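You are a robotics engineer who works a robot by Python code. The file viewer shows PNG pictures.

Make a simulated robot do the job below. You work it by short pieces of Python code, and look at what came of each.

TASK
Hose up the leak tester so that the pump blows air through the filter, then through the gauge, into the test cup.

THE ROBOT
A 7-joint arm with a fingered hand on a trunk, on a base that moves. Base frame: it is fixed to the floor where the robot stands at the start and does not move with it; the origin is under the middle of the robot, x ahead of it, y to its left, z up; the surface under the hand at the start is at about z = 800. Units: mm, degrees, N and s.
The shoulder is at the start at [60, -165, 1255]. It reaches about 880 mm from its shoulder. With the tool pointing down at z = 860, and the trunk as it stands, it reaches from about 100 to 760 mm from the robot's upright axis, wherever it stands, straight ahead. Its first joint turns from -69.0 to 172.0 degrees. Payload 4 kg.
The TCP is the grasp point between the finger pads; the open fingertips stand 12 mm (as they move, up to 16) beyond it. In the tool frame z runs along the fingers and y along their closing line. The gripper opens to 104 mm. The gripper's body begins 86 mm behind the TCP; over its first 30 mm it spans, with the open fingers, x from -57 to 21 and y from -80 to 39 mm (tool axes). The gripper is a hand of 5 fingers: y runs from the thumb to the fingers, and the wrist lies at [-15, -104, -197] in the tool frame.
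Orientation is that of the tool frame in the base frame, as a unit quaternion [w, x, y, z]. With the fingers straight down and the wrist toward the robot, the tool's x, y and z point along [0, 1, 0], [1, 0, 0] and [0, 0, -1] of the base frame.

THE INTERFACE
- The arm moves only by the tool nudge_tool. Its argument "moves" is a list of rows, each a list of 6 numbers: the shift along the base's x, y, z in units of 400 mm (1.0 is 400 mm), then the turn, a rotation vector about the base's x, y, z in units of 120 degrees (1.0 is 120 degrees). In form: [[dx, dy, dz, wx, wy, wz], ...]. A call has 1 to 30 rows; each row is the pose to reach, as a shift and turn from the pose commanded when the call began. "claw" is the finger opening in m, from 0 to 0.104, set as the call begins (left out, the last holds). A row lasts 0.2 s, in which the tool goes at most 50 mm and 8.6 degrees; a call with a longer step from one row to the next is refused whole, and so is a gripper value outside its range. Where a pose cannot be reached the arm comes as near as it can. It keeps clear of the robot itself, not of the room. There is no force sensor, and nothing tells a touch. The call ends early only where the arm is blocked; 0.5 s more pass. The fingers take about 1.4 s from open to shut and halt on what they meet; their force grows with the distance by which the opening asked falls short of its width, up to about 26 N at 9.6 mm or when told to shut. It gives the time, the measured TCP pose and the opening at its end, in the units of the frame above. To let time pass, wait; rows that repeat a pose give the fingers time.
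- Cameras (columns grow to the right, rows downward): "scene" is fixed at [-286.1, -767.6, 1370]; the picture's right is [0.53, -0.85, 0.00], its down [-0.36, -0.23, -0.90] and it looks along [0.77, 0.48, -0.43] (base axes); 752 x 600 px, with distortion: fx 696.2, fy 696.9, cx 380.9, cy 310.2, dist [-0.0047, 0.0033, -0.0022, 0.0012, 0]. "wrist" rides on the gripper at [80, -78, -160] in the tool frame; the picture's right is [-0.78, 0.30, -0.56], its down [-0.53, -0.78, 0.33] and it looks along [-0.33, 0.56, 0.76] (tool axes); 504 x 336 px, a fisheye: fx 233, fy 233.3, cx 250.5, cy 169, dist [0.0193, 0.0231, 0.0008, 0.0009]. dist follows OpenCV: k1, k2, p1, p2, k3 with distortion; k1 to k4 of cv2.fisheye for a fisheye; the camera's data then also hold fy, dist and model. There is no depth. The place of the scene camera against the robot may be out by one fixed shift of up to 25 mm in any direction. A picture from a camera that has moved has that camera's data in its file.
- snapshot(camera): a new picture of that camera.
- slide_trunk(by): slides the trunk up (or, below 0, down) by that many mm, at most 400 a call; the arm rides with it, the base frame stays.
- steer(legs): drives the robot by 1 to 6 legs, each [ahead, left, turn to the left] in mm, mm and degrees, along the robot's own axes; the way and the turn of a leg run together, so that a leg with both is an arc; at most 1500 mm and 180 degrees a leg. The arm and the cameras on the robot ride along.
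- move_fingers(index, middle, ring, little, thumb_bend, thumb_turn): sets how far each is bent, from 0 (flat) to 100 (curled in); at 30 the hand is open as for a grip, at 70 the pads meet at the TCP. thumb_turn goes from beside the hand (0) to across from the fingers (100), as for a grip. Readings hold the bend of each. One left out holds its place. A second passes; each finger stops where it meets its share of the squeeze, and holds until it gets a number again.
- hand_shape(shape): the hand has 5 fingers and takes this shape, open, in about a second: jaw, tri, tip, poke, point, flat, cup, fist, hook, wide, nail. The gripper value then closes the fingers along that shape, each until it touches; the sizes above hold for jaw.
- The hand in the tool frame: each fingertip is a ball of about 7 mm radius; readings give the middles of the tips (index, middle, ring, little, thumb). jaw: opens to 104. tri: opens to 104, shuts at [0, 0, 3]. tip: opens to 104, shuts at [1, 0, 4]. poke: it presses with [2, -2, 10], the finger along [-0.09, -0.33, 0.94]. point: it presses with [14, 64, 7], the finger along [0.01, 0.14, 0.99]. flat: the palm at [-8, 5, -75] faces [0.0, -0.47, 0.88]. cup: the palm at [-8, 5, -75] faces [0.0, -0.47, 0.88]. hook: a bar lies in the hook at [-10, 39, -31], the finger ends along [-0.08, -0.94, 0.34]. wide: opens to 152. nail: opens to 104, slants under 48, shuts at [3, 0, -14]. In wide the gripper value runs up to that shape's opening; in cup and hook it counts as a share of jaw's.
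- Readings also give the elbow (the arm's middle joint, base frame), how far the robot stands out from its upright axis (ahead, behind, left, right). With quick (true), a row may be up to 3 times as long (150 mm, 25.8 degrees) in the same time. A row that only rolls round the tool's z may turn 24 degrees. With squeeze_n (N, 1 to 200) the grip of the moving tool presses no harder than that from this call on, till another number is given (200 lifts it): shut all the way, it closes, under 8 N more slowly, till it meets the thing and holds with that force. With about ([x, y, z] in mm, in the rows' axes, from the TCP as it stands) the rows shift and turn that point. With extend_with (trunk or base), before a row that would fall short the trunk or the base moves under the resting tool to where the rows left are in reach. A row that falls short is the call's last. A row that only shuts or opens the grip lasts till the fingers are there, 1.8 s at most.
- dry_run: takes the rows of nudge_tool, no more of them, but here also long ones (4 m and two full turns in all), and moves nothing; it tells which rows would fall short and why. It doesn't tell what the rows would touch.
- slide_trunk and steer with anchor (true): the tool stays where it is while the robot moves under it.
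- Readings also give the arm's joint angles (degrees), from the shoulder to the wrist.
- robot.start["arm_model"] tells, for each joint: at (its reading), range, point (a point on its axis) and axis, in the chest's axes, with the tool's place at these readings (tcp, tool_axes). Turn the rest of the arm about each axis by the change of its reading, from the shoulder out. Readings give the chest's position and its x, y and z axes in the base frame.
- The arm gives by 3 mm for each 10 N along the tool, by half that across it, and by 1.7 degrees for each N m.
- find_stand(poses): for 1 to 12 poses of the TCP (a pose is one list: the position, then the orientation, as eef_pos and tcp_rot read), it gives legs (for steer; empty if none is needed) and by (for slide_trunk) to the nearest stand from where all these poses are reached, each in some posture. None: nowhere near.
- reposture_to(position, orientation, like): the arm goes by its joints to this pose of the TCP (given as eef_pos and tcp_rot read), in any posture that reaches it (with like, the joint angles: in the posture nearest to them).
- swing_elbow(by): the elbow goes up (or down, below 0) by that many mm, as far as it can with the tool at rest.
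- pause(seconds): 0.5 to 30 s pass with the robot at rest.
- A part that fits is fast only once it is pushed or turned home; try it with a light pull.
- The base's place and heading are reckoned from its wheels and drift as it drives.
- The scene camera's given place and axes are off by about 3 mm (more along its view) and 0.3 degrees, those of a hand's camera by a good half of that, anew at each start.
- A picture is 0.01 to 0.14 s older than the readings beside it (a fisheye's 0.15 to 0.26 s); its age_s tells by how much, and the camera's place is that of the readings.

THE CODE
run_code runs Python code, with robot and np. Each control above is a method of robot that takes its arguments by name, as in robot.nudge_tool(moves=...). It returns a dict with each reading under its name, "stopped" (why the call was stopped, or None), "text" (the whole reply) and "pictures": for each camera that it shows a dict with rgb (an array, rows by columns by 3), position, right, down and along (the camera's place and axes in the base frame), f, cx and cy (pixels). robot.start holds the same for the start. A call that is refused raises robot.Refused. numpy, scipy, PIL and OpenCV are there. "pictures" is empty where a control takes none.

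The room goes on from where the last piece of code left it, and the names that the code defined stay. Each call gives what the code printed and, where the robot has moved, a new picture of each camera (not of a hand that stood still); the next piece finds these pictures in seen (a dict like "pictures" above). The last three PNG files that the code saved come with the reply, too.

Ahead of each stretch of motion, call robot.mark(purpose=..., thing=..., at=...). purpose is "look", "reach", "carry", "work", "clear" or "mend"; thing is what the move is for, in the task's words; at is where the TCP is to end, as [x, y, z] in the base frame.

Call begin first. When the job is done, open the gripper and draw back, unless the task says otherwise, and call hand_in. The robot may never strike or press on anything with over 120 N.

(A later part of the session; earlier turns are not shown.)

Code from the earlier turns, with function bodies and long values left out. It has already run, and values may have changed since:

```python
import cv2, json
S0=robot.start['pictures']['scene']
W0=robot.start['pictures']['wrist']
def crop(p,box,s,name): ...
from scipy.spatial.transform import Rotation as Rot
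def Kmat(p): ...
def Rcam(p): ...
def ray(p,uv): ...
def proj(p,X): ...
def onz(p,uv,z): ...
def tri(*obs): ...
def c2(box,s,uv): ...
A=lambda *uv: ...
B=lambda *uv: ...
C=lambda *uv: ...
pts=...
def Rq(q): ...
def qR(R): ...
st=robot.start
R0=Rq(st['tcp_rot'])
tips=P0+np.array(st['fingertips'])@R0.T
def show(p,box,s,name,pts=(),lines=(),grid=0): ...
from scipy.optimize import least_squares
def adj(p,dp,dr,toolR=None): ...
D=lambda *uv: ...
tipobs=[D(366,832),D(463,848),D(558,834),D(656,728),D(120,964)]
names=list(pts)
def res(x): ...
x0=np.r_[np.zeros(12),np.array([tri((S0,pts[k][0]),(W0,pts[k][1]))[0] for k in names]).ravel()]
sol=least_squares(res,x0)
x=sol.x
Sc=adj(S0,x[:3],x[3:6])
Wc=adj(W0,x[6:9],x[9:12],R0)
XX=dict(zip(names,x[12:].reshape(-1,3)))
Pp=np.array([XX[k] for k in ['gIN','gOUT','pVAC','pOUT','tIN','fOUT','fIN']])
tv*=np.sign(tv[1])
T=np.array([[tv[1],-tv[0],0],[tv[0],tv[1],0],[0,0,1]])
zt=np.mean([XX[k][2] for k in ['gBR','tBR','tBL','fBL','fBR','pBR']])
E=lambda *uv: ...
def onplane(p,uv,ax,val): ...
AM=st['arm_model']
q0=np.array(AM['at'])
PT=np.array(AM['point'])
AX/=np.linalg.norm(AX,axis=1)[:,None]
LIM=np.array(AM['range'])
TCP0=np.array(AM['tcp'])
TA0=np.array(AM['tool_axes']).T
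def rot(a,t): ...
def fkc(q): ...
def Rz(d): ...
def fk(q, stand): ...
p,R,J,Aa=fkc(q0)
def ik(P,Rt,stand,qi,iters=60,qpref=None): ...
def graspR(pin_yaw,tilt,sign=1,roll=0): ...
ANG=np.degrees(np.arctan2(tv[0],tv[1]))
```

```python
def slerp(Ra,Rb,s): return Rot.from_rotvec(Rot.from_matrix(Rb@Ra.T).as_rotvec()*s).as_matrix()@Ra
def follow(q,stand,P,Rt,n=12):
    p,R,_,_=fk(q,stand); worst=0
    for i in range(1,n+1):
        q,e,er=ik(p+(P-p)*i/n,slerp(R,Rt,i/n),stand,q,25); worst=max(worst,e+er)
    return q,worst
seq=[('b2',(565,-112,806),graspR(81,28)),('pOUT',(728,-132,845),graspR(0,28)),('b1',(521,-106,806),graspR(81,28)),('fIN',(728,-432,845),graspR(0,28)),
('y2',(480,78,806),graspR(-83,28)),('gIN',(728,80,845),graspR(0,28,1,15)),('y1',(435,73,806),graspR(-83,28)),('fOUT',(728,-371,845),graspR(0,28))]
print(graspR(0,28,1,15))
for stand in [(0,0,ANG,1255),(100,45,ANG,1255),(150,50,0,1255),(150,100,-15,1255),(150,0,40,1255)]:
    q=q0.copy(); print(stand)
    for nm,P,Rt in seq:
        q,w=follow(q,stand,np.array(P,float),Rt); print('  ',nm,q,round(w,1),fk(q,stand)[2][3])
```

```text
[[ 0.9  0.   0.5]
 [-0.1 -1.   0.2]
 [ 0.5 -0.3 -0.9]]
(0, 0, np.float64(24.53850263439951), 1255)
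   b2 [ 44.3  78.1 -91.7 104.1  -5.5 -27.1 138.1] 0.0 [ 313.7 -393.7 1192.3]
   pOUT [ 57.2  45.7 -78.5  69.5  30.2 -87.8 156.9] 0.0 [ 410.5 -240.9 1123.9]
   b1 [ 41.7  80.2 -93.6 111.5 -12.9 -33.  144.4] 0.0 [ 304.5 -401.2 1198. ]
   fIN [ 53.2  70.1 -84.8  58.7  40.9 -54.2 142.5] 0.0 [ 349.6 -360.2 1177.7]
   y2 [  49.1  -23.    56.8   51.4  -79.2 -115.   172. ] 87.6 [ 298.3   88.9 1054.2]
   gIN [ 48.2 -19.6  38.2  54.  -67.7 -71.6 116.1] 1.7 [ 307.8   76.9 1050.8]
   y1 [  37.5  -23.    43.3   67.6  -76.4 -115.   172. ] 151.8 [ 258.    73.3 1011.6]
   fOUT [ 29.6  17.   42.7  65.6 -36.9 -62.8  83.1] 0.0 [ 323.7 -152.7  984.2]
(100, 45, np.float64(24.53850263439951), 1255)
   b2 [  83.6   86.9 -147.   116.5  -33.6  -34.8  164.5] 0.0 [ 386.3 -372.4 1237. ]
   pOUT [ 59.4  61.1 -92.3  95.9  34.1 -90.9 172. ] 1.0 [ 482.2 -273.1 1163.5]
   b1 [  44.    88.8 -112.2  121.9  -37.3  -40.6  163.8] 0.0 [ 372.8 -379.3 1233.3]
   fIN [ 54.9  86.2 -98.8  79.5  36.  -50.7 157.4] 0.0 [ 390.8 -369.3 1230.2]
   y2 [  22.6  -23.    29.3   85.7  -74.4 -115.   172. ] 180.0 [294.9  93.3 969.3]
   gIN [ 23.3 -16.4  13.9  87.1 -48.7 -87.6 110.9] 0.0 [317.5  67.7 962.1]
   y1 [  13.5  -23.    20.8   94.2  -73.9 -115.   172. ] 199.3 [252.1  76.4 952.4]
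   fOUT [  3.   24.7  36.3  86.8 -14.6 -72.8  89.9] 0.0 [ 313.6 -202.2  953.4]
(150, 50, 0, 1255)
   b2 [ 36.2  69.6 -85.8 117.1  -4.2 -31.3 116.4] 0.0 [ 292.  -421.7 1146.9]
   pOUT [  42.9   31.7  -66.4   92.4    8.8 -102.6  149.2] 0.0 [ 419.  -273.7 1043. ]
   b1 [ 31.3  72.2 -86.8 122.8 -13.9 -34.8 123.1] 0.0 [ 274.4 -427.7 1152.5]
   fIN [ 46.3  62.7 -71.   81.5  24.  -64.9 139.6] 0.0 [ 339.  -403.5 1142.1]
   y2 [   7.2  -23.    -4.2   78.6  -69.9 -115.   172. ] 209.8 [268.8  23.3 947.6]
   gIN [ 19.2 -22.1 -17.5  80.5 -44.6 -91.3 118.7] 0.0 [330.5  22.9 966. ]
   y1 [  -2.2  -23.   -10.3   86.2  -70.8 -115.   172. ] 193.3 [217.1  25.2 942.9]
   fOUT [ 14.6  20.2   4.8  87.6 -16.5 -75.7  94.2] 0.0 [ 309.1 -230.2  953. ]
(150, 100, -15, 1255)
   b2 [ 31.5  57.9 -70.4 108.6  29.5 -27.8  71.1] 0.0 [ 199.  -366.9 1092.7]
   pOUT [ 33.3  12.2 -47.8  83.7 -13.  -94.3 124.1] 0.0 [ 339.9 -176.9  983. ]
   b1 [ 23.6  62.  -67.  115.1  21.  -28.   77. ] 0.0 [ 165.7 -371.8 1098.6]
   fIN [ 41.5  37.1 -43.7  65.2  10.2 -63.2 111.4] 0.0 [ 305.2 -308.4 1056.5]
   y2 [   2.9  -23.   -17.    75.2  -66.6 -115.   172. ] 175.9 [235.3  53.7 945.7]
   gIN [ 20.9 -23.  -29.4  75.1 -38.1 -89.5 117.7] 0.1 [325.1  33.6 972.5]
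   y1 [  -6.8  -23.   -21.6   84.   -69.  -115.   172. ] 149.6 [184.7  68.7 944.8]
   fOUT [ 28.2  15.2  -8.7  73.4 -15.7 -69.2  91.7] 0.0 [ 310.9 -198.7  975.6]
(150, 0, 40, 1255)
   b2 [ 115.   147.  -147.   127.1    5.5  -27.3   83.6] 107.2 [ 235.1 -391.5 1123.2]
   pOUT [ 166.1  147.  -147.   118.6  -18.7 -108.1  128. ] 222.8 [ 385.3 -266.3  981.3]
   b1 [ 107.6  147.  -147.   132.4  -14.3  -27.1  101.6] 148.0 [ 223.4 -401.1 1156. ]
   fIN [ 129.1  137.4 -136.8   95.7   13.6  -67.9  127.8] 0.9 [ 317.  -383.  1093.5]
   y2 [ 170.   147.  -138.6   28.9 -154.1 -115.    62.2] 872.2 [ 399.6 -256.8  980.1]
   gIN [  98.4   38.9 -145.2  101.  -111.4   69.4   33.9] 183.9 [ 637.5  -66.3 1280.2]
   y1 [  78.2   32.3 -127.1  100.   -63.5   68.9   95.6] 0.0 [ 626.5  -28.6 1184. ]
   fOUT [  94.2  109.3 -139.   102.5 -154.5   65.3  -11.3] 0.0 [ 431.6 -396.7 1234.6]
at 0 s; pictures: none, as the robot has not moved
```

```python
_,Rz0,Jz,Az=fkc(np.zeros(7)); SH=Jz[1]; WT=np.array([-15,-104.5,-197.2])
def wrap(a): return (a+180)%360-180
j4s=np.linspace(2,144,143); dist4=np.array([np.linalg.norm(fkc(np.array([0,0,0,a,0,0,0.]))[2][5]-SH) for a in j4s])
i0=np.argmax(dist4); print(j4s[i0],dist4[i0],dist4[-1])
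def allik(P,Rt,stand,sw=np.arange(0,360,10)):
    Rb=Rz(stand[2]); pb=np.array([stand[0],stand[1],stand[3]]); Pc=Rb.T@(np.array(P,float)-pb); Rc=Rb.T@Rt
    Wr=Pc+Rc@WT-SH; d=np.linalg.norm(Wr)
    if d>dist4[i0] or d<dist4[-1]: return []
    a4=np.interp(-d,-dist4[i0:],j4s[i0:])
    Y=np.array([0,1.,0]); R4=rot(-Y,np.radians(a4)); e0=np.array([20,0,-340.]); w0=e0+R4@np.array([-20,0,-320.])
    def frame(w,e):
        a=w/np.linalg.norm(w); b=e-a*(e@a); b/=np.linalg.norm(b); return np.c_[a,b,np.cross(a,b)]
    F0=frame(w0,e0); Fw=frame(Wr,np.array([0,0,1.])); out=[]
    for s in sw:
        R3=Fw@rot(np.array([1.,0,0]),np.radians(s))@F0.T
        e=-Rot.from_matrix(R3).as_euler('YXZ',degrees=True)
        w=-Rot.from_matrix((R3@R4).T@Rc@Rz0.T).as_euler('ZYZ',degrees=True)
        for sh in (e,np.array([wrap(e[0]+180),wrap(180-e[1]),wrap(e[2]+180)])):
            for fl,wr in enumerate((w,np.array([wrap(w[0]+180),-w[1],wrap(w[2]+180)]))):
                q=np.r_[sh,a4,wr]; m=min((q-LIM[:,0]).min(),(LIM[:,1]-q).min())
                if m>0: out.append((m,s,q))
    return out
so=allik(seq[1][1],seq[1][2],(0,0,ANG,1255)); print(len(so)); print(fk(so[0][2],(0,0,ANG,1255))[:2])
def best(P,Rt,stand,sgn):
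    so=[s for s in allik(P,Rt,stand) if s[2][5]*sgn>0]
    return max(so,key=lambda s:s[0]) if so else (0,-1,None)
for stand in [(0,0,ANG,1255),(100,45,ANG,1255),(150,50,0,1255),(150,50,0,1400),(180,150,-30,1255),(180,150,-30,1400),(180,-50,60,1300)]:
    print(stand)
    for nm,P,Rt in seq:
        a=best(P,Rt,stand,-1);b=best(P,Rt,stand,1)
        print('  ',nm,round(a[0]),a[1],a[2],'|',round(b[0]),b[1],b[2])
```

```text
7.0 661.1912362210327 242.80399601386895
51
(array([ 729.7, -133.4,  846.8]), array([[ 0.9,  0. ,  0.5],
       [ 0. , -1. , -0. ],
       [ 0.5,  0. , -0.9]]))
(0, 0, np.float64(24.53850263439951), 1255)
   b2 40 70 [ 18.5  76.9 -61.6 104.1   1.8 -26.7 124.8] | 19 140 [ -14.1   27.1   15.4  104.1 -145.4   50.4 -145.4]
   pOUT 30 180 [ 30.2   7.2  12.1  69.4 -41.8 -82.4 108.9] | 31 70 [  74.6   44.9 -109.3   69.4 -133.3   79.7  -13. ]
   b1 33 70 [  0.6  77.3 -46.9 111.5  -4.7 -31.4 128.1] | 16 150 [ -18.1   15.9   22.   111.5 -147.9   54.9 -153.4]
   fIN 53 170 [ 24.3  30.2  33.1  58.7 -22.3 -62.1  88.6] | 38 270 [  68.1   15.2  108.1   58.7   98.    24.1 -132.1]
   y2 19 60 [  75.7    9.9 -124.9   48.3  121.6  -95.7 -120. ] | 19 60 [  75.7    9.9 -124.9   48.3  -58.4   95.7   60. ]
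   gIN 26 170 [ 42.9   2.6 -11.   53.9 -23.3 -88.7 133.2] | 37 80 [  73.7   23.1 -101.9   53.9 -124.9   77.7   -9.5]
   y1 21 70 [  74.    16.  -116.9   62.9  114.4  -94.1 -109.2] | 21 70 [  74.    16.  -116.9   62.9  -65.6   94.1   70.8]
   fOUT 47 170 [ 23.4  25.5  28.5  65.6 -25.1 -68.   93.2] | 33 210 [  38.3   10.3   58.2   65.6  131.    54.6 -106.8]
(100, 45, np.float64(24.53850263439951), 1255)
   b2 28 120 [-37.4  29.   21.8 116.4  39.  -40.9  37.1] | 23 120 [ -37.4   29.    21.8  116.4 -141.    40.9 -142.9]
   pOUT 27 180 [ 12.2   3.9  17.3  95.8 -40.  -86.4 100.7] | 24 180 [ 12.2   3.9  17.3  95.8 140.   86.4 -79.3]
   b1 22 120 [-43.   22.2  23.6 121.9  37.7 -40.5  33.5] | 22 120 [ -43.    22.2   23.6  121.9 -142.3   40.5 -146.5]
   fIN 49 110 [-16.   55.3  16.2  79.5  13.1 -66.1 119.1] | 23 230 [  43.7    9.7   86.4   79.5  141.5   46.7 -144.6]
   y2 28 70 [  75.3   23.9 -119.4   81.7  112.5  -87.2 -100. ] | 28 70 [  75.3   23.9 -119.4   81.7  -67.5   87.2   80. ]
   gIN 17 180 [ 21.9  -1.3  -3.2  87.1 -32.3 -97.7 122.9] | 30 70 [  81.5   35.6 -116.7   87.1 -123.2   80.5   12. ]
   y1 26 80 [  69.1   27.5 -111.6   90.3  105.3  -89.   -91.1] | 26 80 [  69.1   27.5 -111.6   90.3  -74.7   89.    88.9]
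   fOUT 43 160 [  3.3  24.6  36.6  86.8 -14.9 -72.5  89.5] | 24 230 [  42.8    0.8   82.4   86.8  138.1   48.1 -139. ]
(150, 50, 0, 1255)
   b2 27 70 [  49.4   69.5 -101.2  117.1   -9.4  -31.6  125.6] | 19 140 [ -18.7   27.5   -1.5  117.1 -145.5   50.5 -151.1]
   pOUT 22 170 [ 16.9   3.8 -18.   92.3 -34.8 -93.1 110.3] | 27 70 [  80.    30.1 -119.6   92.3 -137.1   87.5   -0.7]
   b1 21 60 [  61.1   70.  -121.1  122.8  -22.4  -37.8  139.8] | 17 140 [ -27.3   24.5    1.7  122.8 -146.6   49.3 -153.6]
   fIN 46 160 [ 16.5  22.5  11.6  81.5 -13.4 -69.5  87.6] | 19 210 [  32.1   -4.5   48.7   81.5  144.6   55.4 -126.3]
   y2 20 80 [  70.8   -2.5 -117.3   74.1  107.3  -94.8  -99.8] | 20 80 [  70.8   -2.5 -117.3   74.1  -72.7   94.8   80.2]
   gIN 15 170 [  26.4   -7.9  -35.4   80.5  -24.4 -100.5  132.4] | 29 80 [  76.7    8.2 -111.4   80.5 -127.6   85.8    6.7]
   y1 22 80 [  71.3   -1.3 -119.6   83.4  107.9  -90.2  -92.9] | 22 80 [  71.3   -1.3 -119.6   83.4  -72.1   90.2   87.1]
   fOUT 40 160 [ 14.7  19.7   5.6  87.6 -17.1 -75.2  93.4] | 19 60 [  83.4   56.3 -125.1   87.6 -145.3   63.5  -16.3]
(150, 50, 0, 1400)
   b2 54 90 [  9.1  50.5 -60.9  89.6 -15.8 -17.2 109.8] | 26 60 [  42.    52.4 -109.1   89.6  138.5   28.6  -20.3]
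   pOUT 35 150 [ 21.1  11.7 -36.9  67.  -24.2 -79.1 137. ] | 22 170 [ 16.    2.3 -19.3  67.  141.7  73.2 -53. ]
   b1 49 90 [ -0.7  51.1 -54.7  94.9 -22.7 -19.  111.8] | 28 60 [  34.7   55.1 -104.6   94.9  136.4   32.3  -23.7]
   fIN 52 130 [ 20.5  32.3 -19.3  53.6  -8.8 -49.6 119. ] | 25 200 [  26.7    3.9   43.1   53.6  139.1   35.9 -102.7]
   y2 13 120 [  40.1  -10.4  -89.6   37.6   63.1 -102.4 -120.3] | 13 120 [  40.1  -10.4  -89.6   37.6 -116.9  102.4   59.7]
   gIN 18 150 [ 31.7  -3.2 -54.   54.5  -9.9 -80.6 154.1] | 22 80 [  61.2   -0.9 -117.1   54.5 -134.3   70.7    4.8]
   y1 17 100 [  46.4   -6.1 -110.5   52.    84.2  -93.8 -108.6] | 17 100 [  46.4   -6.1 -110.5   52.   -95.8   93.8   71.4]
   fOUT 49 140 [ 17.   26.1 -15.1  61.4 -16.  -56.5 119.2] | 24 190 [ 19.8   2.1  28.3  61.4 140.   44.1 -90.4]
(180, 150, -30, 1255)
   b2 42 80 [  61.    49.7 -103.7  102.1   37.8  -17.2   70.3] | 33 100 [  37.8   49.2  -72.8  102.1 -127.4   28.9 -138.6]
   pOUT 27 110 [ 55.7  13.3 -84.6  80.5  12.4 -88.3 141.5] | 24 70 [  80.3    7.8 -120.8   80.5 -140.3   76.6  -14.8]
   b1 35 80 [  56.2   55.6 -101.4  109.    29.3  -18.4   74.7] | 32 100 [  28.8   53.9  -66.6  109.  -131.8   29.3 -137.8]
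   fIN 49 90 [ 66.   27.6 -88.5  50.7  30.9 -49.2 120.5] | 26 70 [  75.1   26.2 -110.9   50.7 -137.8   43.9  -49.7]
   y2 8 90 [  64.5  -15.1 -116.6   74.8   91.7 -106.  -109.1] | 8 90 [  64.5  -15.1 -116.6   74.8  -88.3  106.    70.9]
   gIN 17 120 [ 52.8  -6.1 -86.1  76.6  19.2 -93.4 153.9] | 16 100 [  64.8   -6.8 -100.8   76.6 -145.2   87.6  -14.8]
   y1 11 90 [  64.9  -11.7 -118.9   85.2   92.8 -103.2 -101.7] | 11 90 [  64.9  -11.7 -118.9   85.2  -87.2  103.2   78.3]
   fOUT 49 110 [ 54.8  26.5 -68.6  62.5  15.7 -61.8 118.1] | 23 60 [  81.8   23.7 -124.1   62.5 -137.3   48.7  -34.2]
(180, 150, -30, 1400)
   b2 59 100 [ 30.6  36.3 -75.8  74.5  73.  -13.6  10.8] | 34 70 [  52.1   35.  -112.9   74.5  115.3    5.2   -7.6]
   pOUT 26 120 [ 42.1   3.1 -80.1  52.3  -2.6 -68.4 143.3] | 17 70 [  62.4   -1.7 -126.    52.3 -147.4   62.6  -13.2]
   b1 62 90 [ 31.8  42.3 -84.2  81.7  52.   -7.7  35.7] | 36 70 [  48.6   40.7 -110.9   81.7  127.7    7.8  -24.7]
   fIN 0 -1 None | 0 -1 None
   y2 3 140 [  29.6  -19.6  -86.7   38.9   33.4 -109.3 -136.4] | 3 140 [  29.6  -19.6  -86.7   38.9 -146.6  109.3   43.6]
   gIN 10 120 [ 43.5 -13.1 -93.1  49.2  12.9 -71.3 157. ] | 8 100 [  51.6  -14.6 -109.5   49.2 -151.9   68.3  -14.5]
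   y1 9 110 [  40.3  -13.8 -114.    54.5   65.7 -102.3 -120. ] | 9 110 [  40.3  -13.8 -114.    54.5 -114.3  102.3   60. ]
   fOUT 15 50 [  59.2    4.3 -131.4   16.7   54.5  -28.2  138.6] | 15 50 [  59.2    4.3 -131.4   16.7 -125.5   28.2  -41.4]
(180, -50, 60, 1300)
   b2 12 330 [  21.5   79.4 -124.5  120.5  -41.6  -83.  -159.9] | 24 340 [-28.1  80.6 -70.1 120.5 135.   76.9  13.5]
   pOUT 21 50 [  31.    85.7  -88.8  112.3   41.1  -84.7 -150.7] | 25 50 [  31.    85.7  -88.8  112.3 -138.9   84.7   29.3]
   b1 12 310 [  24.1   71.7 -132.1  122.8  -39.8  -93.7 -159.7] | 21 320 [  -3.2   75.5 -100.6  122.8  135.7   87.7   13.6]
   fIN 48 340 [ -18.3   96.9  -87.3   96.5   12.   -39.6 -116.6] | 2 230 [  31.7   21.7  129.9   96.5  162.3   47.9 -166.4]
   y2 37 80 [ 51.1  51.5 -96.   93.5 103.7 -77.7 -83.1] | 37 80 [ 51.1  51.5 -96.   93.5 -76.3  77.7  96.9]
   gIN 26 70 [  62.6   66.3 -105.2  103.7   51.6  -85.3 -145.5] | 30 70 [  62.6   66.3 -105.2  103.7 -128.4   85.3   34.5]
   y1 43 80 [  53.1   49.4 -101.6   98.9  103.2  -71.9  -76.7] | 43 80 [  53.1   49.4 -101.6   98.9  -76.8   71.9  103.3]
   fOUT 40 350 [ -21.2   98.9  -76.2  103.5   20.9  -46.7 -125.8] | 6 10 [  55.4  104.7 -138.7  103.5 -158.2   52.7   34.5]
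at 0 s; pictures: none, as the robot has not moved
```

```python
robot.mark(purpose="reach",thing="blue hose plug",at=[469,-334,806])
r=robot.hand_shape(shape='tip'); print(r['text']); last=r
S1=robot.snapshot(camera='scene')['pictures']['scene']
show(S1,(460,0,610,180),6,'a.png')
```

```text
t: 0.9
eef_pos: [364.2, -509.6, 1207.6]
tcp_rot: [-0.001, 0.707, 0.707, 0.001]
finger_gap: 103.2
shape: tip
bend: [31.0, 90.0, 92.0, 92.0, 30.0, 97.0]
fingertips: [[1.0, 58.7, 2.9], [-8.8, -4.1, -41.5], [-25.3, -7.3, -49.7], [-37.2, -9.3, -55.5], [0.2, -58.6, 2.0]]
joint angles: [57.0, 117.2, -45.0, 105.1, 111.2, -63.3, -5.3]
elbow: [-52.2, -470.9, 1345.4]
trunk travel left (down, up): [-750.0, 160.0]
robot x, y, heading: [3.2, -0.7, 0.1]
stands out: [431.0, 240.0, 240.0, 572.0]
chest position: [0.8, -4.0, 1255.2]
chest axes: [[1.0, 0.0, -0.0003], [0.0, 1.0, 0.0043], [0.0003, -0.0043, 1.0]]
at 1 s; pictures: scene, wrist, a.png
```

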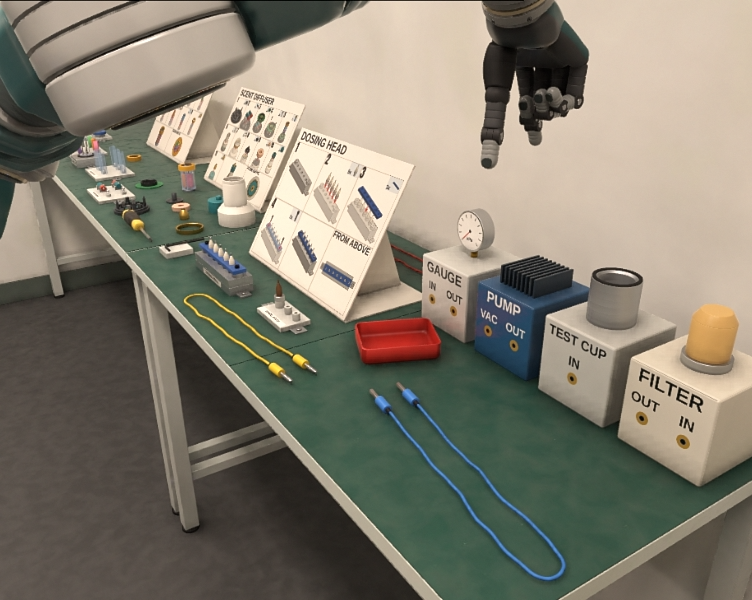

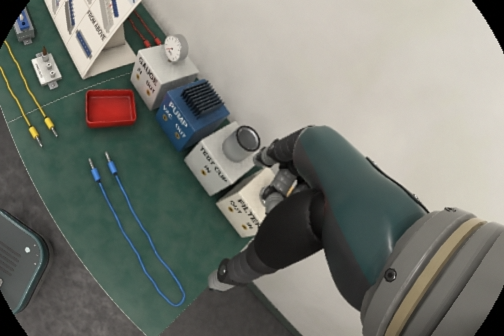

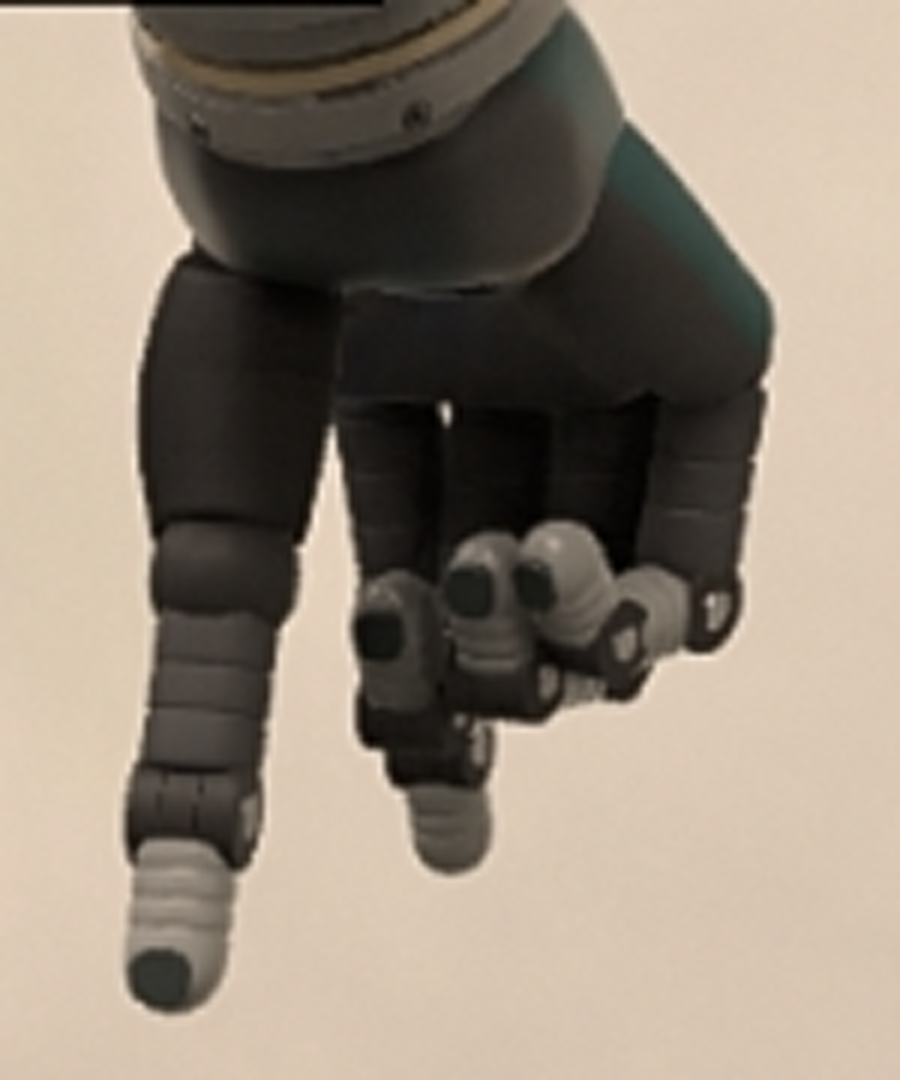

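```python
from scipy.interpolate import PchipInterpolator
from scipy.spatial.transform import RotationSpline, Slerp
cmdP=np.array(st['eef_pos'],float); cmdR=Rq(st['tcp_rot'])   # base frame
def cur(r=None):
    r=r or last; return T@np.array(r['eef_pos']),T@Rq(r['tcp_rot'])
def cmd(): return T@cmdP,T@cmdR
def plan(wps,step=38,ang=7.0,ease=True,smooth=True,start=None):
    P,R=start or cmd(); Ps=[P]+[np.array(w[0],float) for w in wps]; Rs=[R]+[w[1] for w in wps]
    L=[max(np.linalg.norm(Ps[i+1]-Ps[i])/step,np.degrees(Rot.from_matrix(Rs[i+1]@Rs[i].T).magnitude())/ang,1e-3) for i in range(len(wps))]
    s=np.r_[0,np.cumsum(L)]; Ps=np.array(Ps)
    fp=PchipInterpolator(s,Ps) if smooth and len(wps)>1 else (lambda t:np.array([np.interp(t,s,Ps[:,k]) for k in range(3)]).T)
    fr=Slerp(s,Rot.from_matrix(np.array(Rs)))
    ss=np.linspace(0,s[-1],400); pp=fp(ss); rr=fr(ss)
    c=np.r_[0,np.cumsum(np.maximum(np.maximum(np.linalg.norm(np.diff(pp,axis=0),axis=1)/step,np.degrees((rr[1:]*rr[:-1].inv()).magnitude())/ang),1e-9))]
    tot=c[-1]
    if ease and tot>2:
        n=int(np.ceil(tot+1.2)); w=np.ones(n); w[0]=.55; w[-1]=.4
        if n>5: w[-2]=.8
        while tot/w.sum()>1.12: w=np.r_[w[:1],1,w[1:]]
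    else: w=np.ones(max(1,int(np.ceil(tot-1e-6))))
    t=np.clip(np.interp(np.cumsum(w)/w.sum()*tot,c,ss),0,s[-1])
    return list(zip(fp(t),fr(t).as_matrix()))
def rows_of(poses):
    return [list(map(float,np.r_[(T.T@P-cmdP)/400,np.degrees(Rot.from_matrix(T.T@R@cmdR.T).as_rotvec())/120])) for P,R in poses]
def report(r):
    P,R=cur(r); Pc,Rc=cmd()
    print('t',r['t'],'stopped',r['stopped'],'P',P,'err',P-Pc,'rot err',np.degrees(Rot.from_matrix(R@Rc.T).as_rotvec()),'gap',r['finger_gap'])
    print('  q',r['joint angles'],'elbow',T@np.array(r['elbow']),'tips',r['fingertips'][0],r['fingertips'][4],'base',r['robot x, y, heading'],r['chest position'][2])
def run(poses,**kw):
    global cmdP,cmdR,last
    for i in range(0,len(poses),30):
        ch=poses[i:i+30]; r=robot.nudge_tool(moves=rows_of(ch),**(kw if i==0 else {})); last=r
        cmdP=T.T@ch[-1][0]; cmdR=T.T@ch[-1][1]
        if r['stopped'] or np.linalg.norm(cmdP-np.array(r['eef_pos']))>12: print('!!',r['text']); break
    report(r); return r
def go(wps,step=38,ang=7.0,ease=True,smooth=True,**kw): return run(plan(wps,step,ang,ease,smooth),**kw)
def dry(poses): print(robot.dry_run(moves=rows_of(poses))['text'])
TH=28
Rb2=graspR(79.5,TH)
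pl=plan([((565,-125,870),Rb2)]); print(len(pl)); dry(pl)
dry(pl[1::2]+[(np.array([565,-112,806.]),Rb2),(np.array([600,-200,880.]),graspR(50,TH)),(np.array([640,-330,880.]),graspR(20,TH)),(np.array([690,-432,845.]),graspR(0,TH)),(np.array([730,-432,845.]),graspR(0,TH))])
```

```text
12
every row is in reach
fingertips at the last pose, as now bent (base frame): [[510.0, -378.0, 869.0], [442.0, -367.0, 904.0], [429.0, -380.0, 903.0], [421.0, -389.0, 903.0], [414.0, -312.0, 869.0]]
every row is in reach
fingertips at the last pose, as now bent (base frame): [[462.0, -748.0, 844.0], [460.0, -680.0, 879.0], [446.0, -669.0, 878.0], [435.0, -663.0, 878.0], [509.0, -641.0, 844.0]]
at 1 s; pictures: scene, wrist
```

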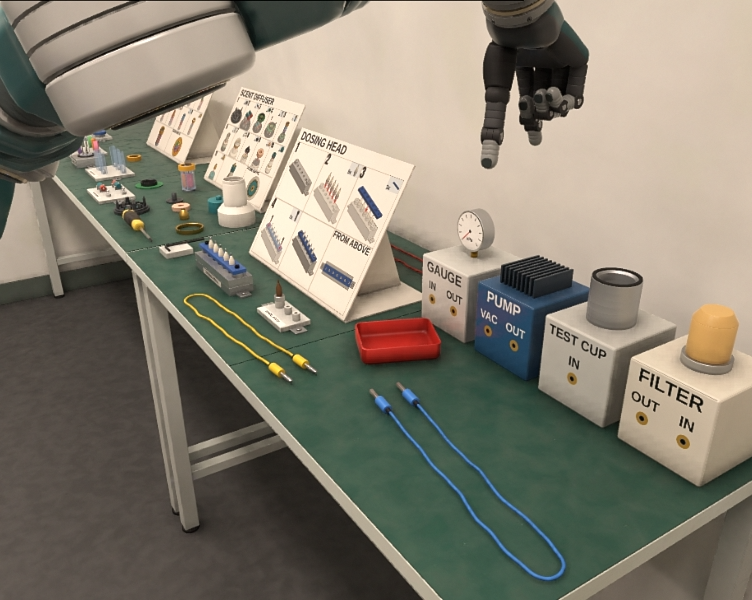

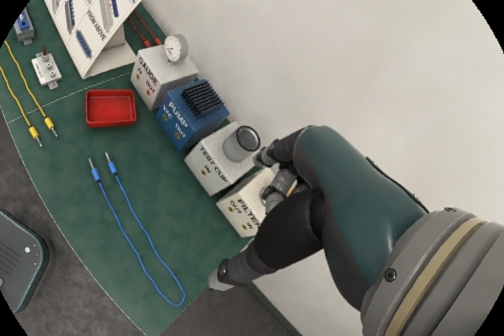

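```python
robot.mark(purpose="reach",thing="blue hose plug",at=[469,-334,806])
r=go([((562,-130,858),Rb2)],claw=0.036)
V={}
def snap(name):
    w=robot.snapshot(camera='wrist'); s=robot.snapshot(camera='scene')
    V[name]=dict(w=w['pictures']['wrist'],s=s['pictures']['scene'],r=last); return V[name]
v=snap('hb2'); print(last['text'])
show(v['w'],(0,0,504,336),2,'a.png')
show(v['w'],(170,130,310,280),7,'b.png')
```

```text
t 4.2 stopped None P [ 561.8 -128.9  857.4] err [-0.2  1.1 -0.6] rot err [-0.3 -0.1  0.1] gap 37.7
  q [48.7, 85.7, -91.2, 113.2, 4.6, -30.1, 129.3] elbow [ 295.  -417.1 1224.4] tips [0.9, 25.1, 4.3] [-0.1, -26.0, 2.8] base [3.2, -0.7, 0.1] 1255.1
t: 4.2
eef_pos: [457.5, -350.6, 857.4]
tcp_rot: [-0.11, 0.861, 0.449, 0.213]
finger_gap: 37.7
shape: tip
bend: [56.0, 93.0, 95.0, 96.0, 56.0, 100.0]
fingertips: [[0.9, 25.1, 4.3], [-8.8, -3.6, -47.2], [-24.6, -7.3, -56.1], [-36.0, -7.7, -61.7], [-0.1, -26.0, 2.8]]
joint angles: [48.7, 85.7, -91.2, 113.2, 4.6, -30.1, 129.3]
elbow: [95.1, -501.9, 1224.4]
joints allow a turn about the tool's z of: [120.0, -20.0]
trunk travel left (down, up): [-750.0, 160.0]
robot x, y, heading: [3.2, -0.7, 0.1]
stands out: [496.0, 240.0, 240.0, 572.0]
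chest position: [0.9, -4.6, 1255.1]
chest axes: [[1.0, 0.0, -0.0012], [0.0, 1.0, 0.0039], [0.0012, -0.0039, 1.0]]
at 4 s; pictures: scene, wrist, a.png, b.png
```

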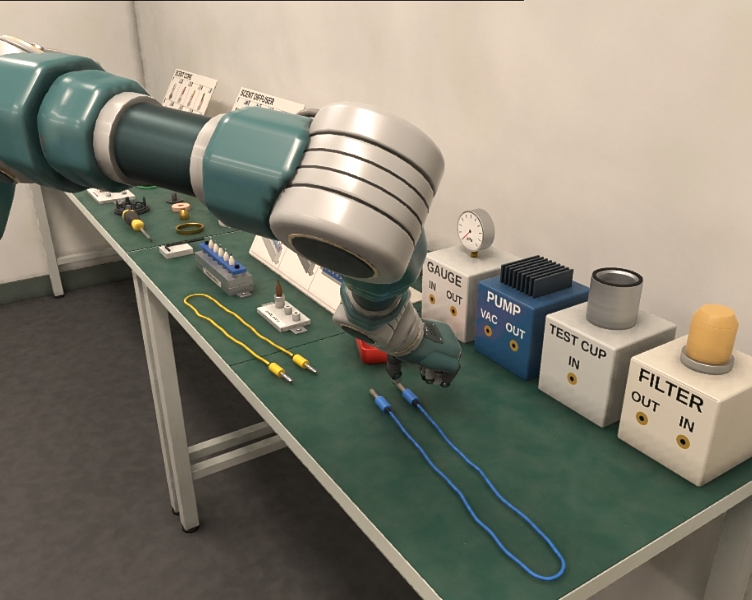

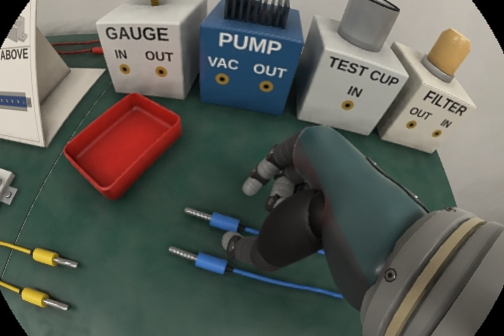

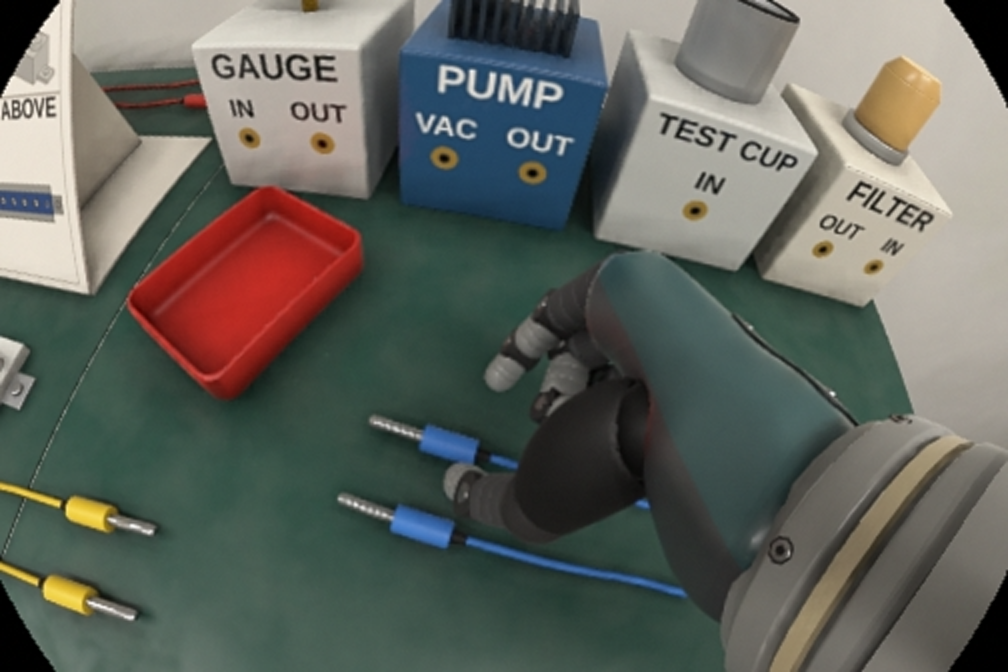

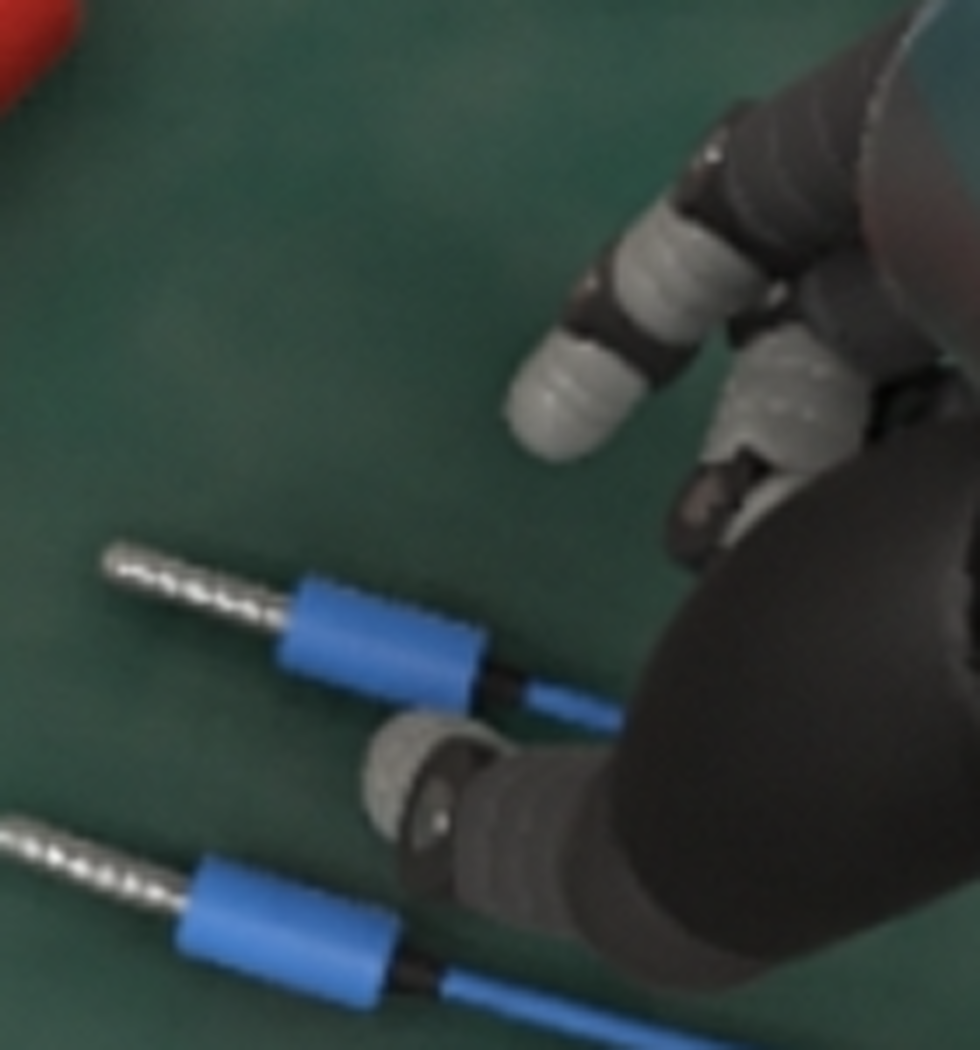

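```python
from scipy.special import erf
def bproj(p,X): return proj(p,np.array(X)@T)      # X in bench axes
def polysd(poly,G):
    h=cv2.convexHull(poly.astype(np.float32),returnPoints=False)[:,0]; Pq=poly[h]; a=Pq; b=np.roll(Pq,-1,0); e=b-a
    n=np.c_[e[:,1],-e[:,0]]; n/=np.linalg.norm(n,axis=1)[:,None]+1e-12
    n*=np.sign(((a-Pq.mean(0))*n).sum(1))[:,None]
    return (G@n.T-(a*n).sum(1)).max(1)
def cov(poly,G,sg=.75): return .5-.5*erf(polysd(poly,G)/(sg*np.sqrt(2)))
TT=np.linspace(0,2*np.pi,28,endpoint=False)
def circ(c,a,r):
    a=np.array(a,float); b=np.cross(a,[.1,.2,1.]); b/=np.linalg.norm(b); d=np.cross(a,b); d/=np.linalg.norm(d)
    return np.array(c)+r*(np.outer(np.cos(TT),b)+np.outer(np.sin(TT),d))
def win(p,poly,m):
    H,W=p['rgb'].shape[:2]; lo=np.floor(poly.min(0)-m).astype(int); hi=np.ceil(poly.max(0)+m).astype(int)
    xs,ys=np.meshgrid(np.arange(max(lo[0],0),min(hi[0]+1,W)),np.arange(max(lo[1],0),min(hi[1]+1,H))); G=np.c_[xs.ravel(),ys.ravel()]
    G=G[polysd(poly,G.astype(float))<m]
    return G.astype(float),p['rgb'][G[:,1],G[:,0]].astype(float)
def ringfit(p,X,ro=9.,ri=3.5,free=False):
    c=bproj(p,X); po=bproj(p,circ(X,[1,0,0],ro))-c; pi=bproj(p,circ(X,[1,0,0],ri))-c; x=np.array([0,0,1,1.])
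    for m in (4,2.5):
        G,I=win(p,po+c+x[:2],m)
        def f(x):
            k=x[2:] if free else (1,1)
            a=cov(po*k[0]+c+x[:2],G); b=cov(pi*k[1]+c+x[:2],G); M=np.c_[1-a,a-b,b]
            return (M@np.linalg.lstsq(M,I,rcond=None)[0]-I).ravel()
        x=least_squares(f,x,loss='soft_l1',f_scale=10,diff_step=None).x
    return (c+x[:2],x[2:]*[ro,ri],x[:2]) if free else c+x[:2]
CAL=x[:12].copy()
def cs(p): return adj(p,CAL[:3],CAL[3:6])
def toolR_of(p): return Rcam(p).T@(Rcam(W0)@R0)
def cw(p): return adj(p,CAL[6:9],CAL[9:12],toolR_of(p))
PORT={k:T@XX[k] for k in ['gIN','gOUT','pVAC','pOUT','tIN','fOUT','fIN']}
for k,X in PORT.items(): print(k,ringfit(cw(v['w']),X,free=True),ringfit(cs(v['s']),X,free=True))
```

```text
gIN (array([124.3,  68.7]), array([9.2, 3.2]), array([ 0.7, -2. ])) (array([431.7, 298.8]), array([8.9, 2.7]), array([0.1, 0.2]))
gOUT (array([160.7,  71.5]), array([9.3, 3.3]), array([ 1., -2.])) (array([452.9, 310.8]), array([9. , 2.8]), array([-0.2,  0. ]))
pVAC (array([221.7,  78.6]), array([9.4, 3.4]), array([ 1.6, -2.4])) (array([487.4, 330.4]), array([9. , 3.3]), array([ 0. , -0.2]))
pOUT (array([265.8,  86.1]), array([9.4, 3.4]), array([ 1.9, -2.5])) (array([513.3, 345.1]), array([9.1, 3.1]), array([ 0. , -0.2]))
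tIN (array([347.1, 104.9]), array([9.2, 3.2]), array([ 2.3, -2. ])) (array([571.5, 378.2]), array([9.1, 3. ]), array([-0.2, -0.1]))
fOUT (array([410.9, 124.3]), array([9.1, 3. ]), array([ 2.6, -1.7])) (array([641.3, 417.9]), array([9.2, 3.1]), array([-0.3, -0. ]))
fIN (array([436.3, 133.2]), array([9., 3.]), array([ 2.5, -1.6])) (array([682.5, 441.3]), array([9.2, 3.2]), array([-0.3,  0. ]))
at 4 s; pictures: none, as the robot has not moved
```

```python
def axis_of(yaw,pit): return np.array([np.cos(np.radians(yaw))*np.cos(np.radians(pit)),np.sin(np.radians(yaw))*np.cos(np.radians(pit)),np.sin(np.radians(pit))])
def cyl(p,c,a,s0,s1,r): return bproj(p,np.r_[circ(c+a*s0,a,r),circ(c+a*s1,a,r)])
DIM=dict(L=28.,r=7.,pl=26.,pr=3.,cl=6.)
def plugpolys(p,c,a,D=None):
    D=D or DIM; h=D['L']/2
    return cyl(p,c,a,-h,h,D['r']),cyl(p,c,a,h,h+D['pl'],D['pr']),cyl(p,c,a,-h-D['cl'],-h,3.)
def score(I,col):
    R_,G_,B_=I[...,0],I[...,1],I[...,2]
    return {'b':B_-G_,'y':(R_+G_)/2-B_,'r':R_-G_}[col]
def bodyfit(p,c,a,col,free=False):
    poly=plugpolys(p,c,a)[0]; c0=bproj(p,c); x=np.zeros(3)
    for m in (6,3):
        G,I=win(p,poly+x[:2],m); s=score(I,col); lo,hi=np.percentile(s,[15,85]); s=np.clip((s-lo)/(hi-lo),0,1)
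        f=lambda x:cov((poly-c0)@rot(np.array([0,0,1.]),x[2]/20)[:2,:2].T+c0+x[:2],G,1.)-s
        x=least_squares(f,x,loss='soft_l1',f_scale=.2).x
    return c0+x[:2]
def hull(poly):
    h=cv2.convexHull(poly.astype(np.float32))[:,0]; return list(h)+[h[0]]
PL={'b1':(T@XX['b1'],81.4),'b2':(T@XX['b2'],79.5),'y1':(T@XX['y1'],-83.7),'y2':(T@XX['y2'],-83.)}
OBS=[]  # (picture, kind, name, uv)
for p,kind in ((S0,'s'),(v['s'],'s'),(W0,'w'),(v['w'],'w')):
    pc=cs(p) if kind=='s' else cw(p)
    for k,X in PORT.items(): OBS.append((p,kind,k,ringfit(pc,X,9.1,3.2)))
    for k,(X,yw) in PL.items(): OBS.append((p,kind,k,bodyfit(pc,X,axis_of(yw,0),k[0])))
F=lambda *uv:c2((170,130),7,uv)
TIPO=[(S0,'s',tips[i],np.array(tipobs[i]),1.5) for i in range(5)]
tb=np.array(last['eef_pos'])+np.array(last['fingertips'])@Rq(last['tcp_rot']).T
TIPO+=[(v['w'],'w',tb[0],np.array(F(560,407)),.8),(v['w'],'w',tb[4],np.array(F(428,778)),.8)]
def BA(PTS):
    nm=list(PTS); pics=[]; 
    for o in OBS:
        if o[1]=='w' and not any(o[0] is q for q in pics): pics.append(o[0])
    def cam(p,kind,x):
        if kind=='s': return adj(p,x[:3],x[3:6])
        q=adj(p,x[6:9],x[9:12],toolR_of(p)); i=[j for j,z in enumerate(pics) if z is p]
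        return adj(q,x[12+6*i[0]:15+6*i[0]],x[15+6*i[0]:18+6*i[0]]) if i else q
    n0=12+6*len(pics)
    def res(x):
        X=x[n0:].reshape(-1,3); r=[x[:3]/15,x[3:6]/.25,x[6:9]/1.5,x[9:12]/.17,(x[12:n0].reshape(-1,6)/[.4,.4,.4,.08,.08,.08]).ravel()]; cc={}
        for p,kind,k,uv in OBS:
            if id(p) not in cc: cc[id(p)]=cam(p,kind,x)
            r.append((bproj(cc[id(p)],X[nm.index(k)])-uv)/(.2 if k in PORT else .45))
        for p,kind,Xt,uv,sg in TIPO: r.append((proj(adj(p,x[:3],x[3:6]) if kind=='s' else adj(p,x[6:9],x[9:12],toolR_of(p)),Xt)-uv)/sg)
        for grp in (list(PORT),list(PL)):
            z=np.array([X[nm.index(k),2] for k in grp]); r.append((z-z.mean())/.3)
        return np.concatenate(r)
    so=least_squares(res,np.r_[CAL,np.zeros(n0-12),np.array([PTS[k] for k in nm]).ravel()],loss='soft_l1',f_scale=2)
    print('cost',so.cost,len(so.fun)); print(np.round(so.x[:12],2).tolist()); print(np.round(so.x[12:n0].reshape(-1,6),2).tolist())
    return so.x[:12],dict(zip(nm,so.x[n0:].reshape(-1,3)))
CAL,PTS=BA({**PORT,**{k:PL[k][0] for k in PL}})
for k in PTS: print(k,PTS[k])
PORT={k:PTS[k] for k in PORT}
w=cw(v['w'])
show(w,(160,190,260,290),10,'a.png',lines=[hull(z) for k in('b1','b2') for z in plugpolys(w,PTS[k],axis_of(PL[k][1],0))])
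show(w,(0,230,100,330),10,'b.png',lines=[hull(z) for k in('y1','y2') for z in plugpolys(w,PTS[k],axis_of(PL[k][1],0))])
s=cs(S0);show(s,(355,370,435,425),12,'c.png',lines=[hull(z) for k in('b1','b2') for z in plugpolys(s,PTS[k],axis_of(PL[k][1],0))])
```

```text
cost 8.807634132488335 137
[4.24, 2.49, -18.48, 0.06, -0.1, 0.3, -1.19, 2.93, -0.21, 0.04, -0.1, 0.14]
[[-0.03, -0.17, 0.04, -0.06, -0.0, -0.0], [0.09, 0.03, -0.01, 0.05, 0.01, -0.03]]
gIN [743.5  72.4 851.2]
gOUT [743.5  12.9 851.2]
pVAC [744.  -74.6 851.2]
pOUT [ 744.2 -134.5  851.1]
tIN [ 744.3 -252.4  851.1]
fOUT [ 744.3 -370.4  851.3]
fIN [ 744.3 -430.4  851.3]
b1 [ 523.1 -107.4  808.3]
b2 [ 567.1 -113.1  808.4]
y1 [437.6  68.8 808.5]
y2 [481.8  72.5 808.4]
at 4 s; pictures: a.png, b.png, c.png
```

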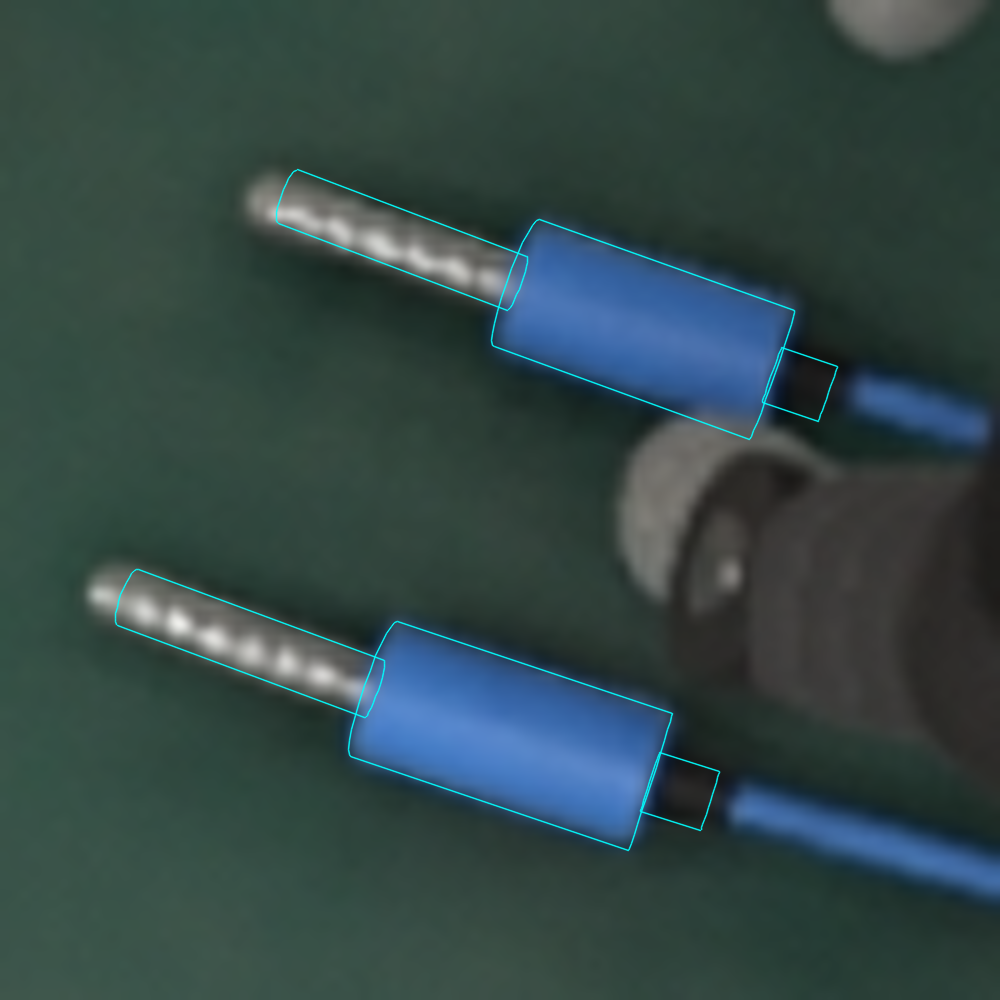

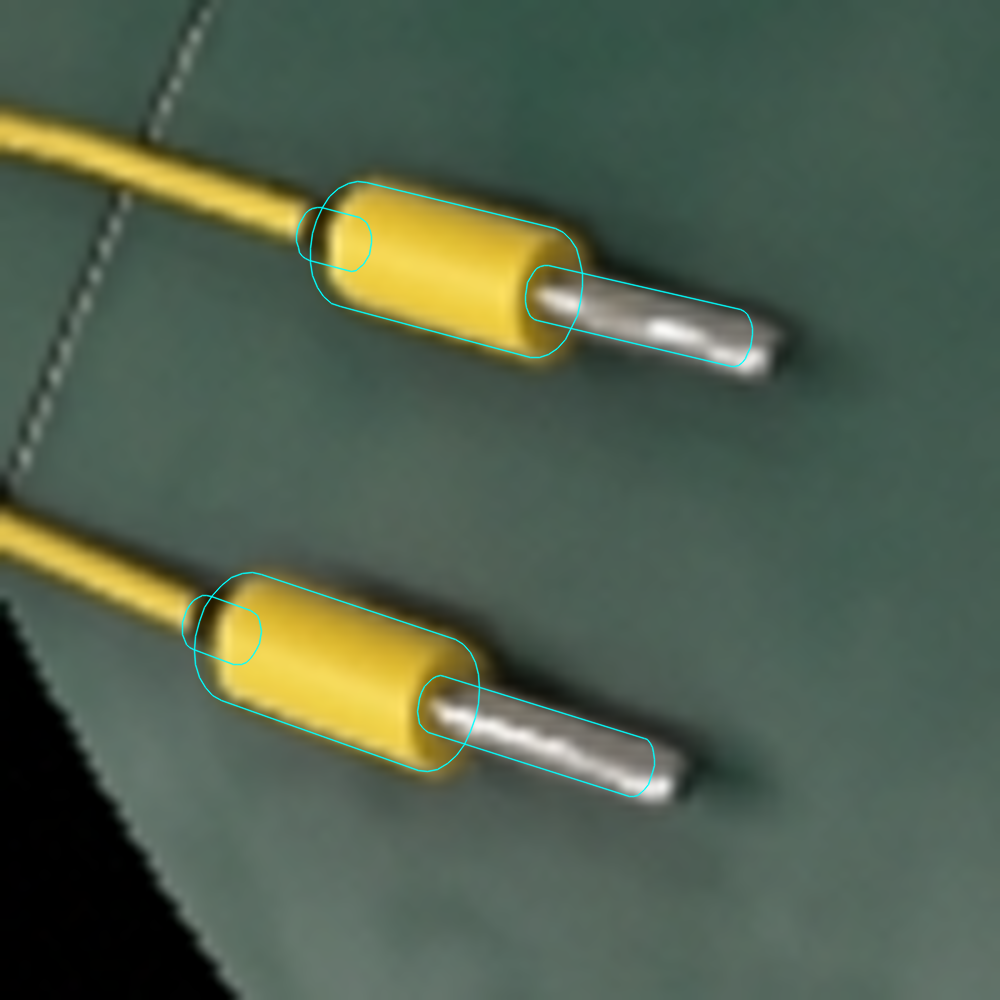

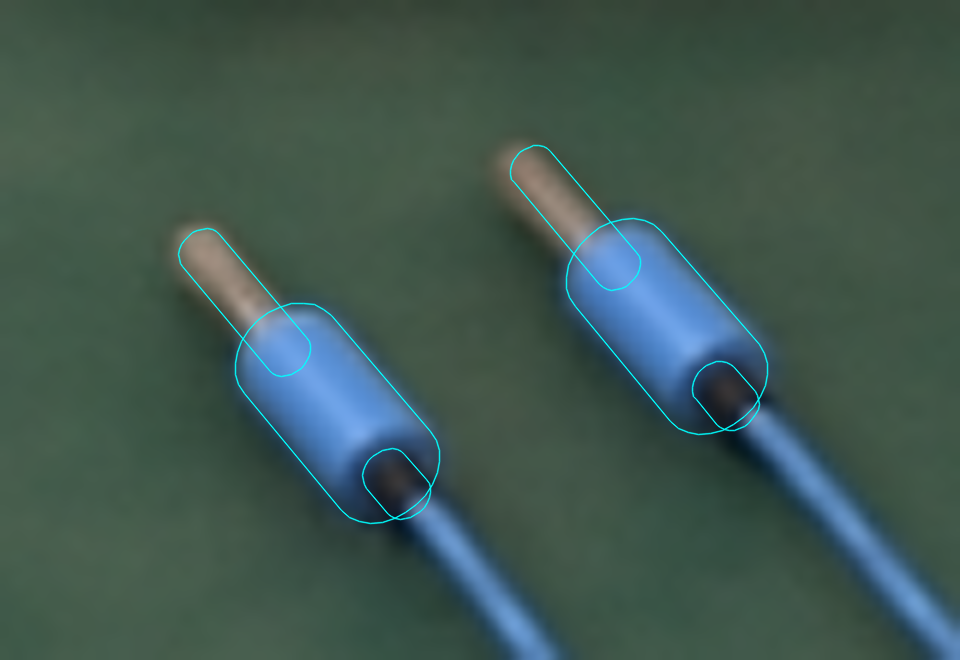

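```python
DIM.update(pl=28.5,cl=7.)
MID=np.array([0.4,0,3.5])
def grasp_target(c,yaw,R,back=2.,z=808.3):
    g=np.array(c,float)-back*axis_of(yaw,0); g[2]=z; return g-R@MID
Rb2=graspR(80,TH); G=grasp_target(PTS['b2'],80,Rb2); print(G)
e=cur()[0]-cmd()[0]
r=go([(G-e+[0,0,14],Rb2),(G-e,Rb2)],step=20,claw=0.032)
v=snap('gb2'); w=cw(v['w'])
show(w,(180,160,290,260),9,'a.png',lines=[hull(z) for k in('b1','b2') for z in plugpolys(w,PTS[k],axis_of(PL[k][1],0))])
show(cs(v['s']),(350,340,470,430),8,'b.png')
```

```text
[ 566.4 -117.1  811.2]
t 5.4 stopped None P [ 565.7 -117.7  812.8] err [-0.9  0.4  1. ] rot err [-0.3 -0.   0.1] gap 31.6
  q [44.1, 79.3, -90.8, 106.7, -3.6, -29.5, 136.2] elbow [ 309.3 -404.7 1198.1] tips [-0.3, 22.8, 4.0] [0.4, -24.0, 2.7] base [3.2, -0.7, 0.1] 1255.1
at 5 s; pictures: scene, wrist, a.png, b.png
```

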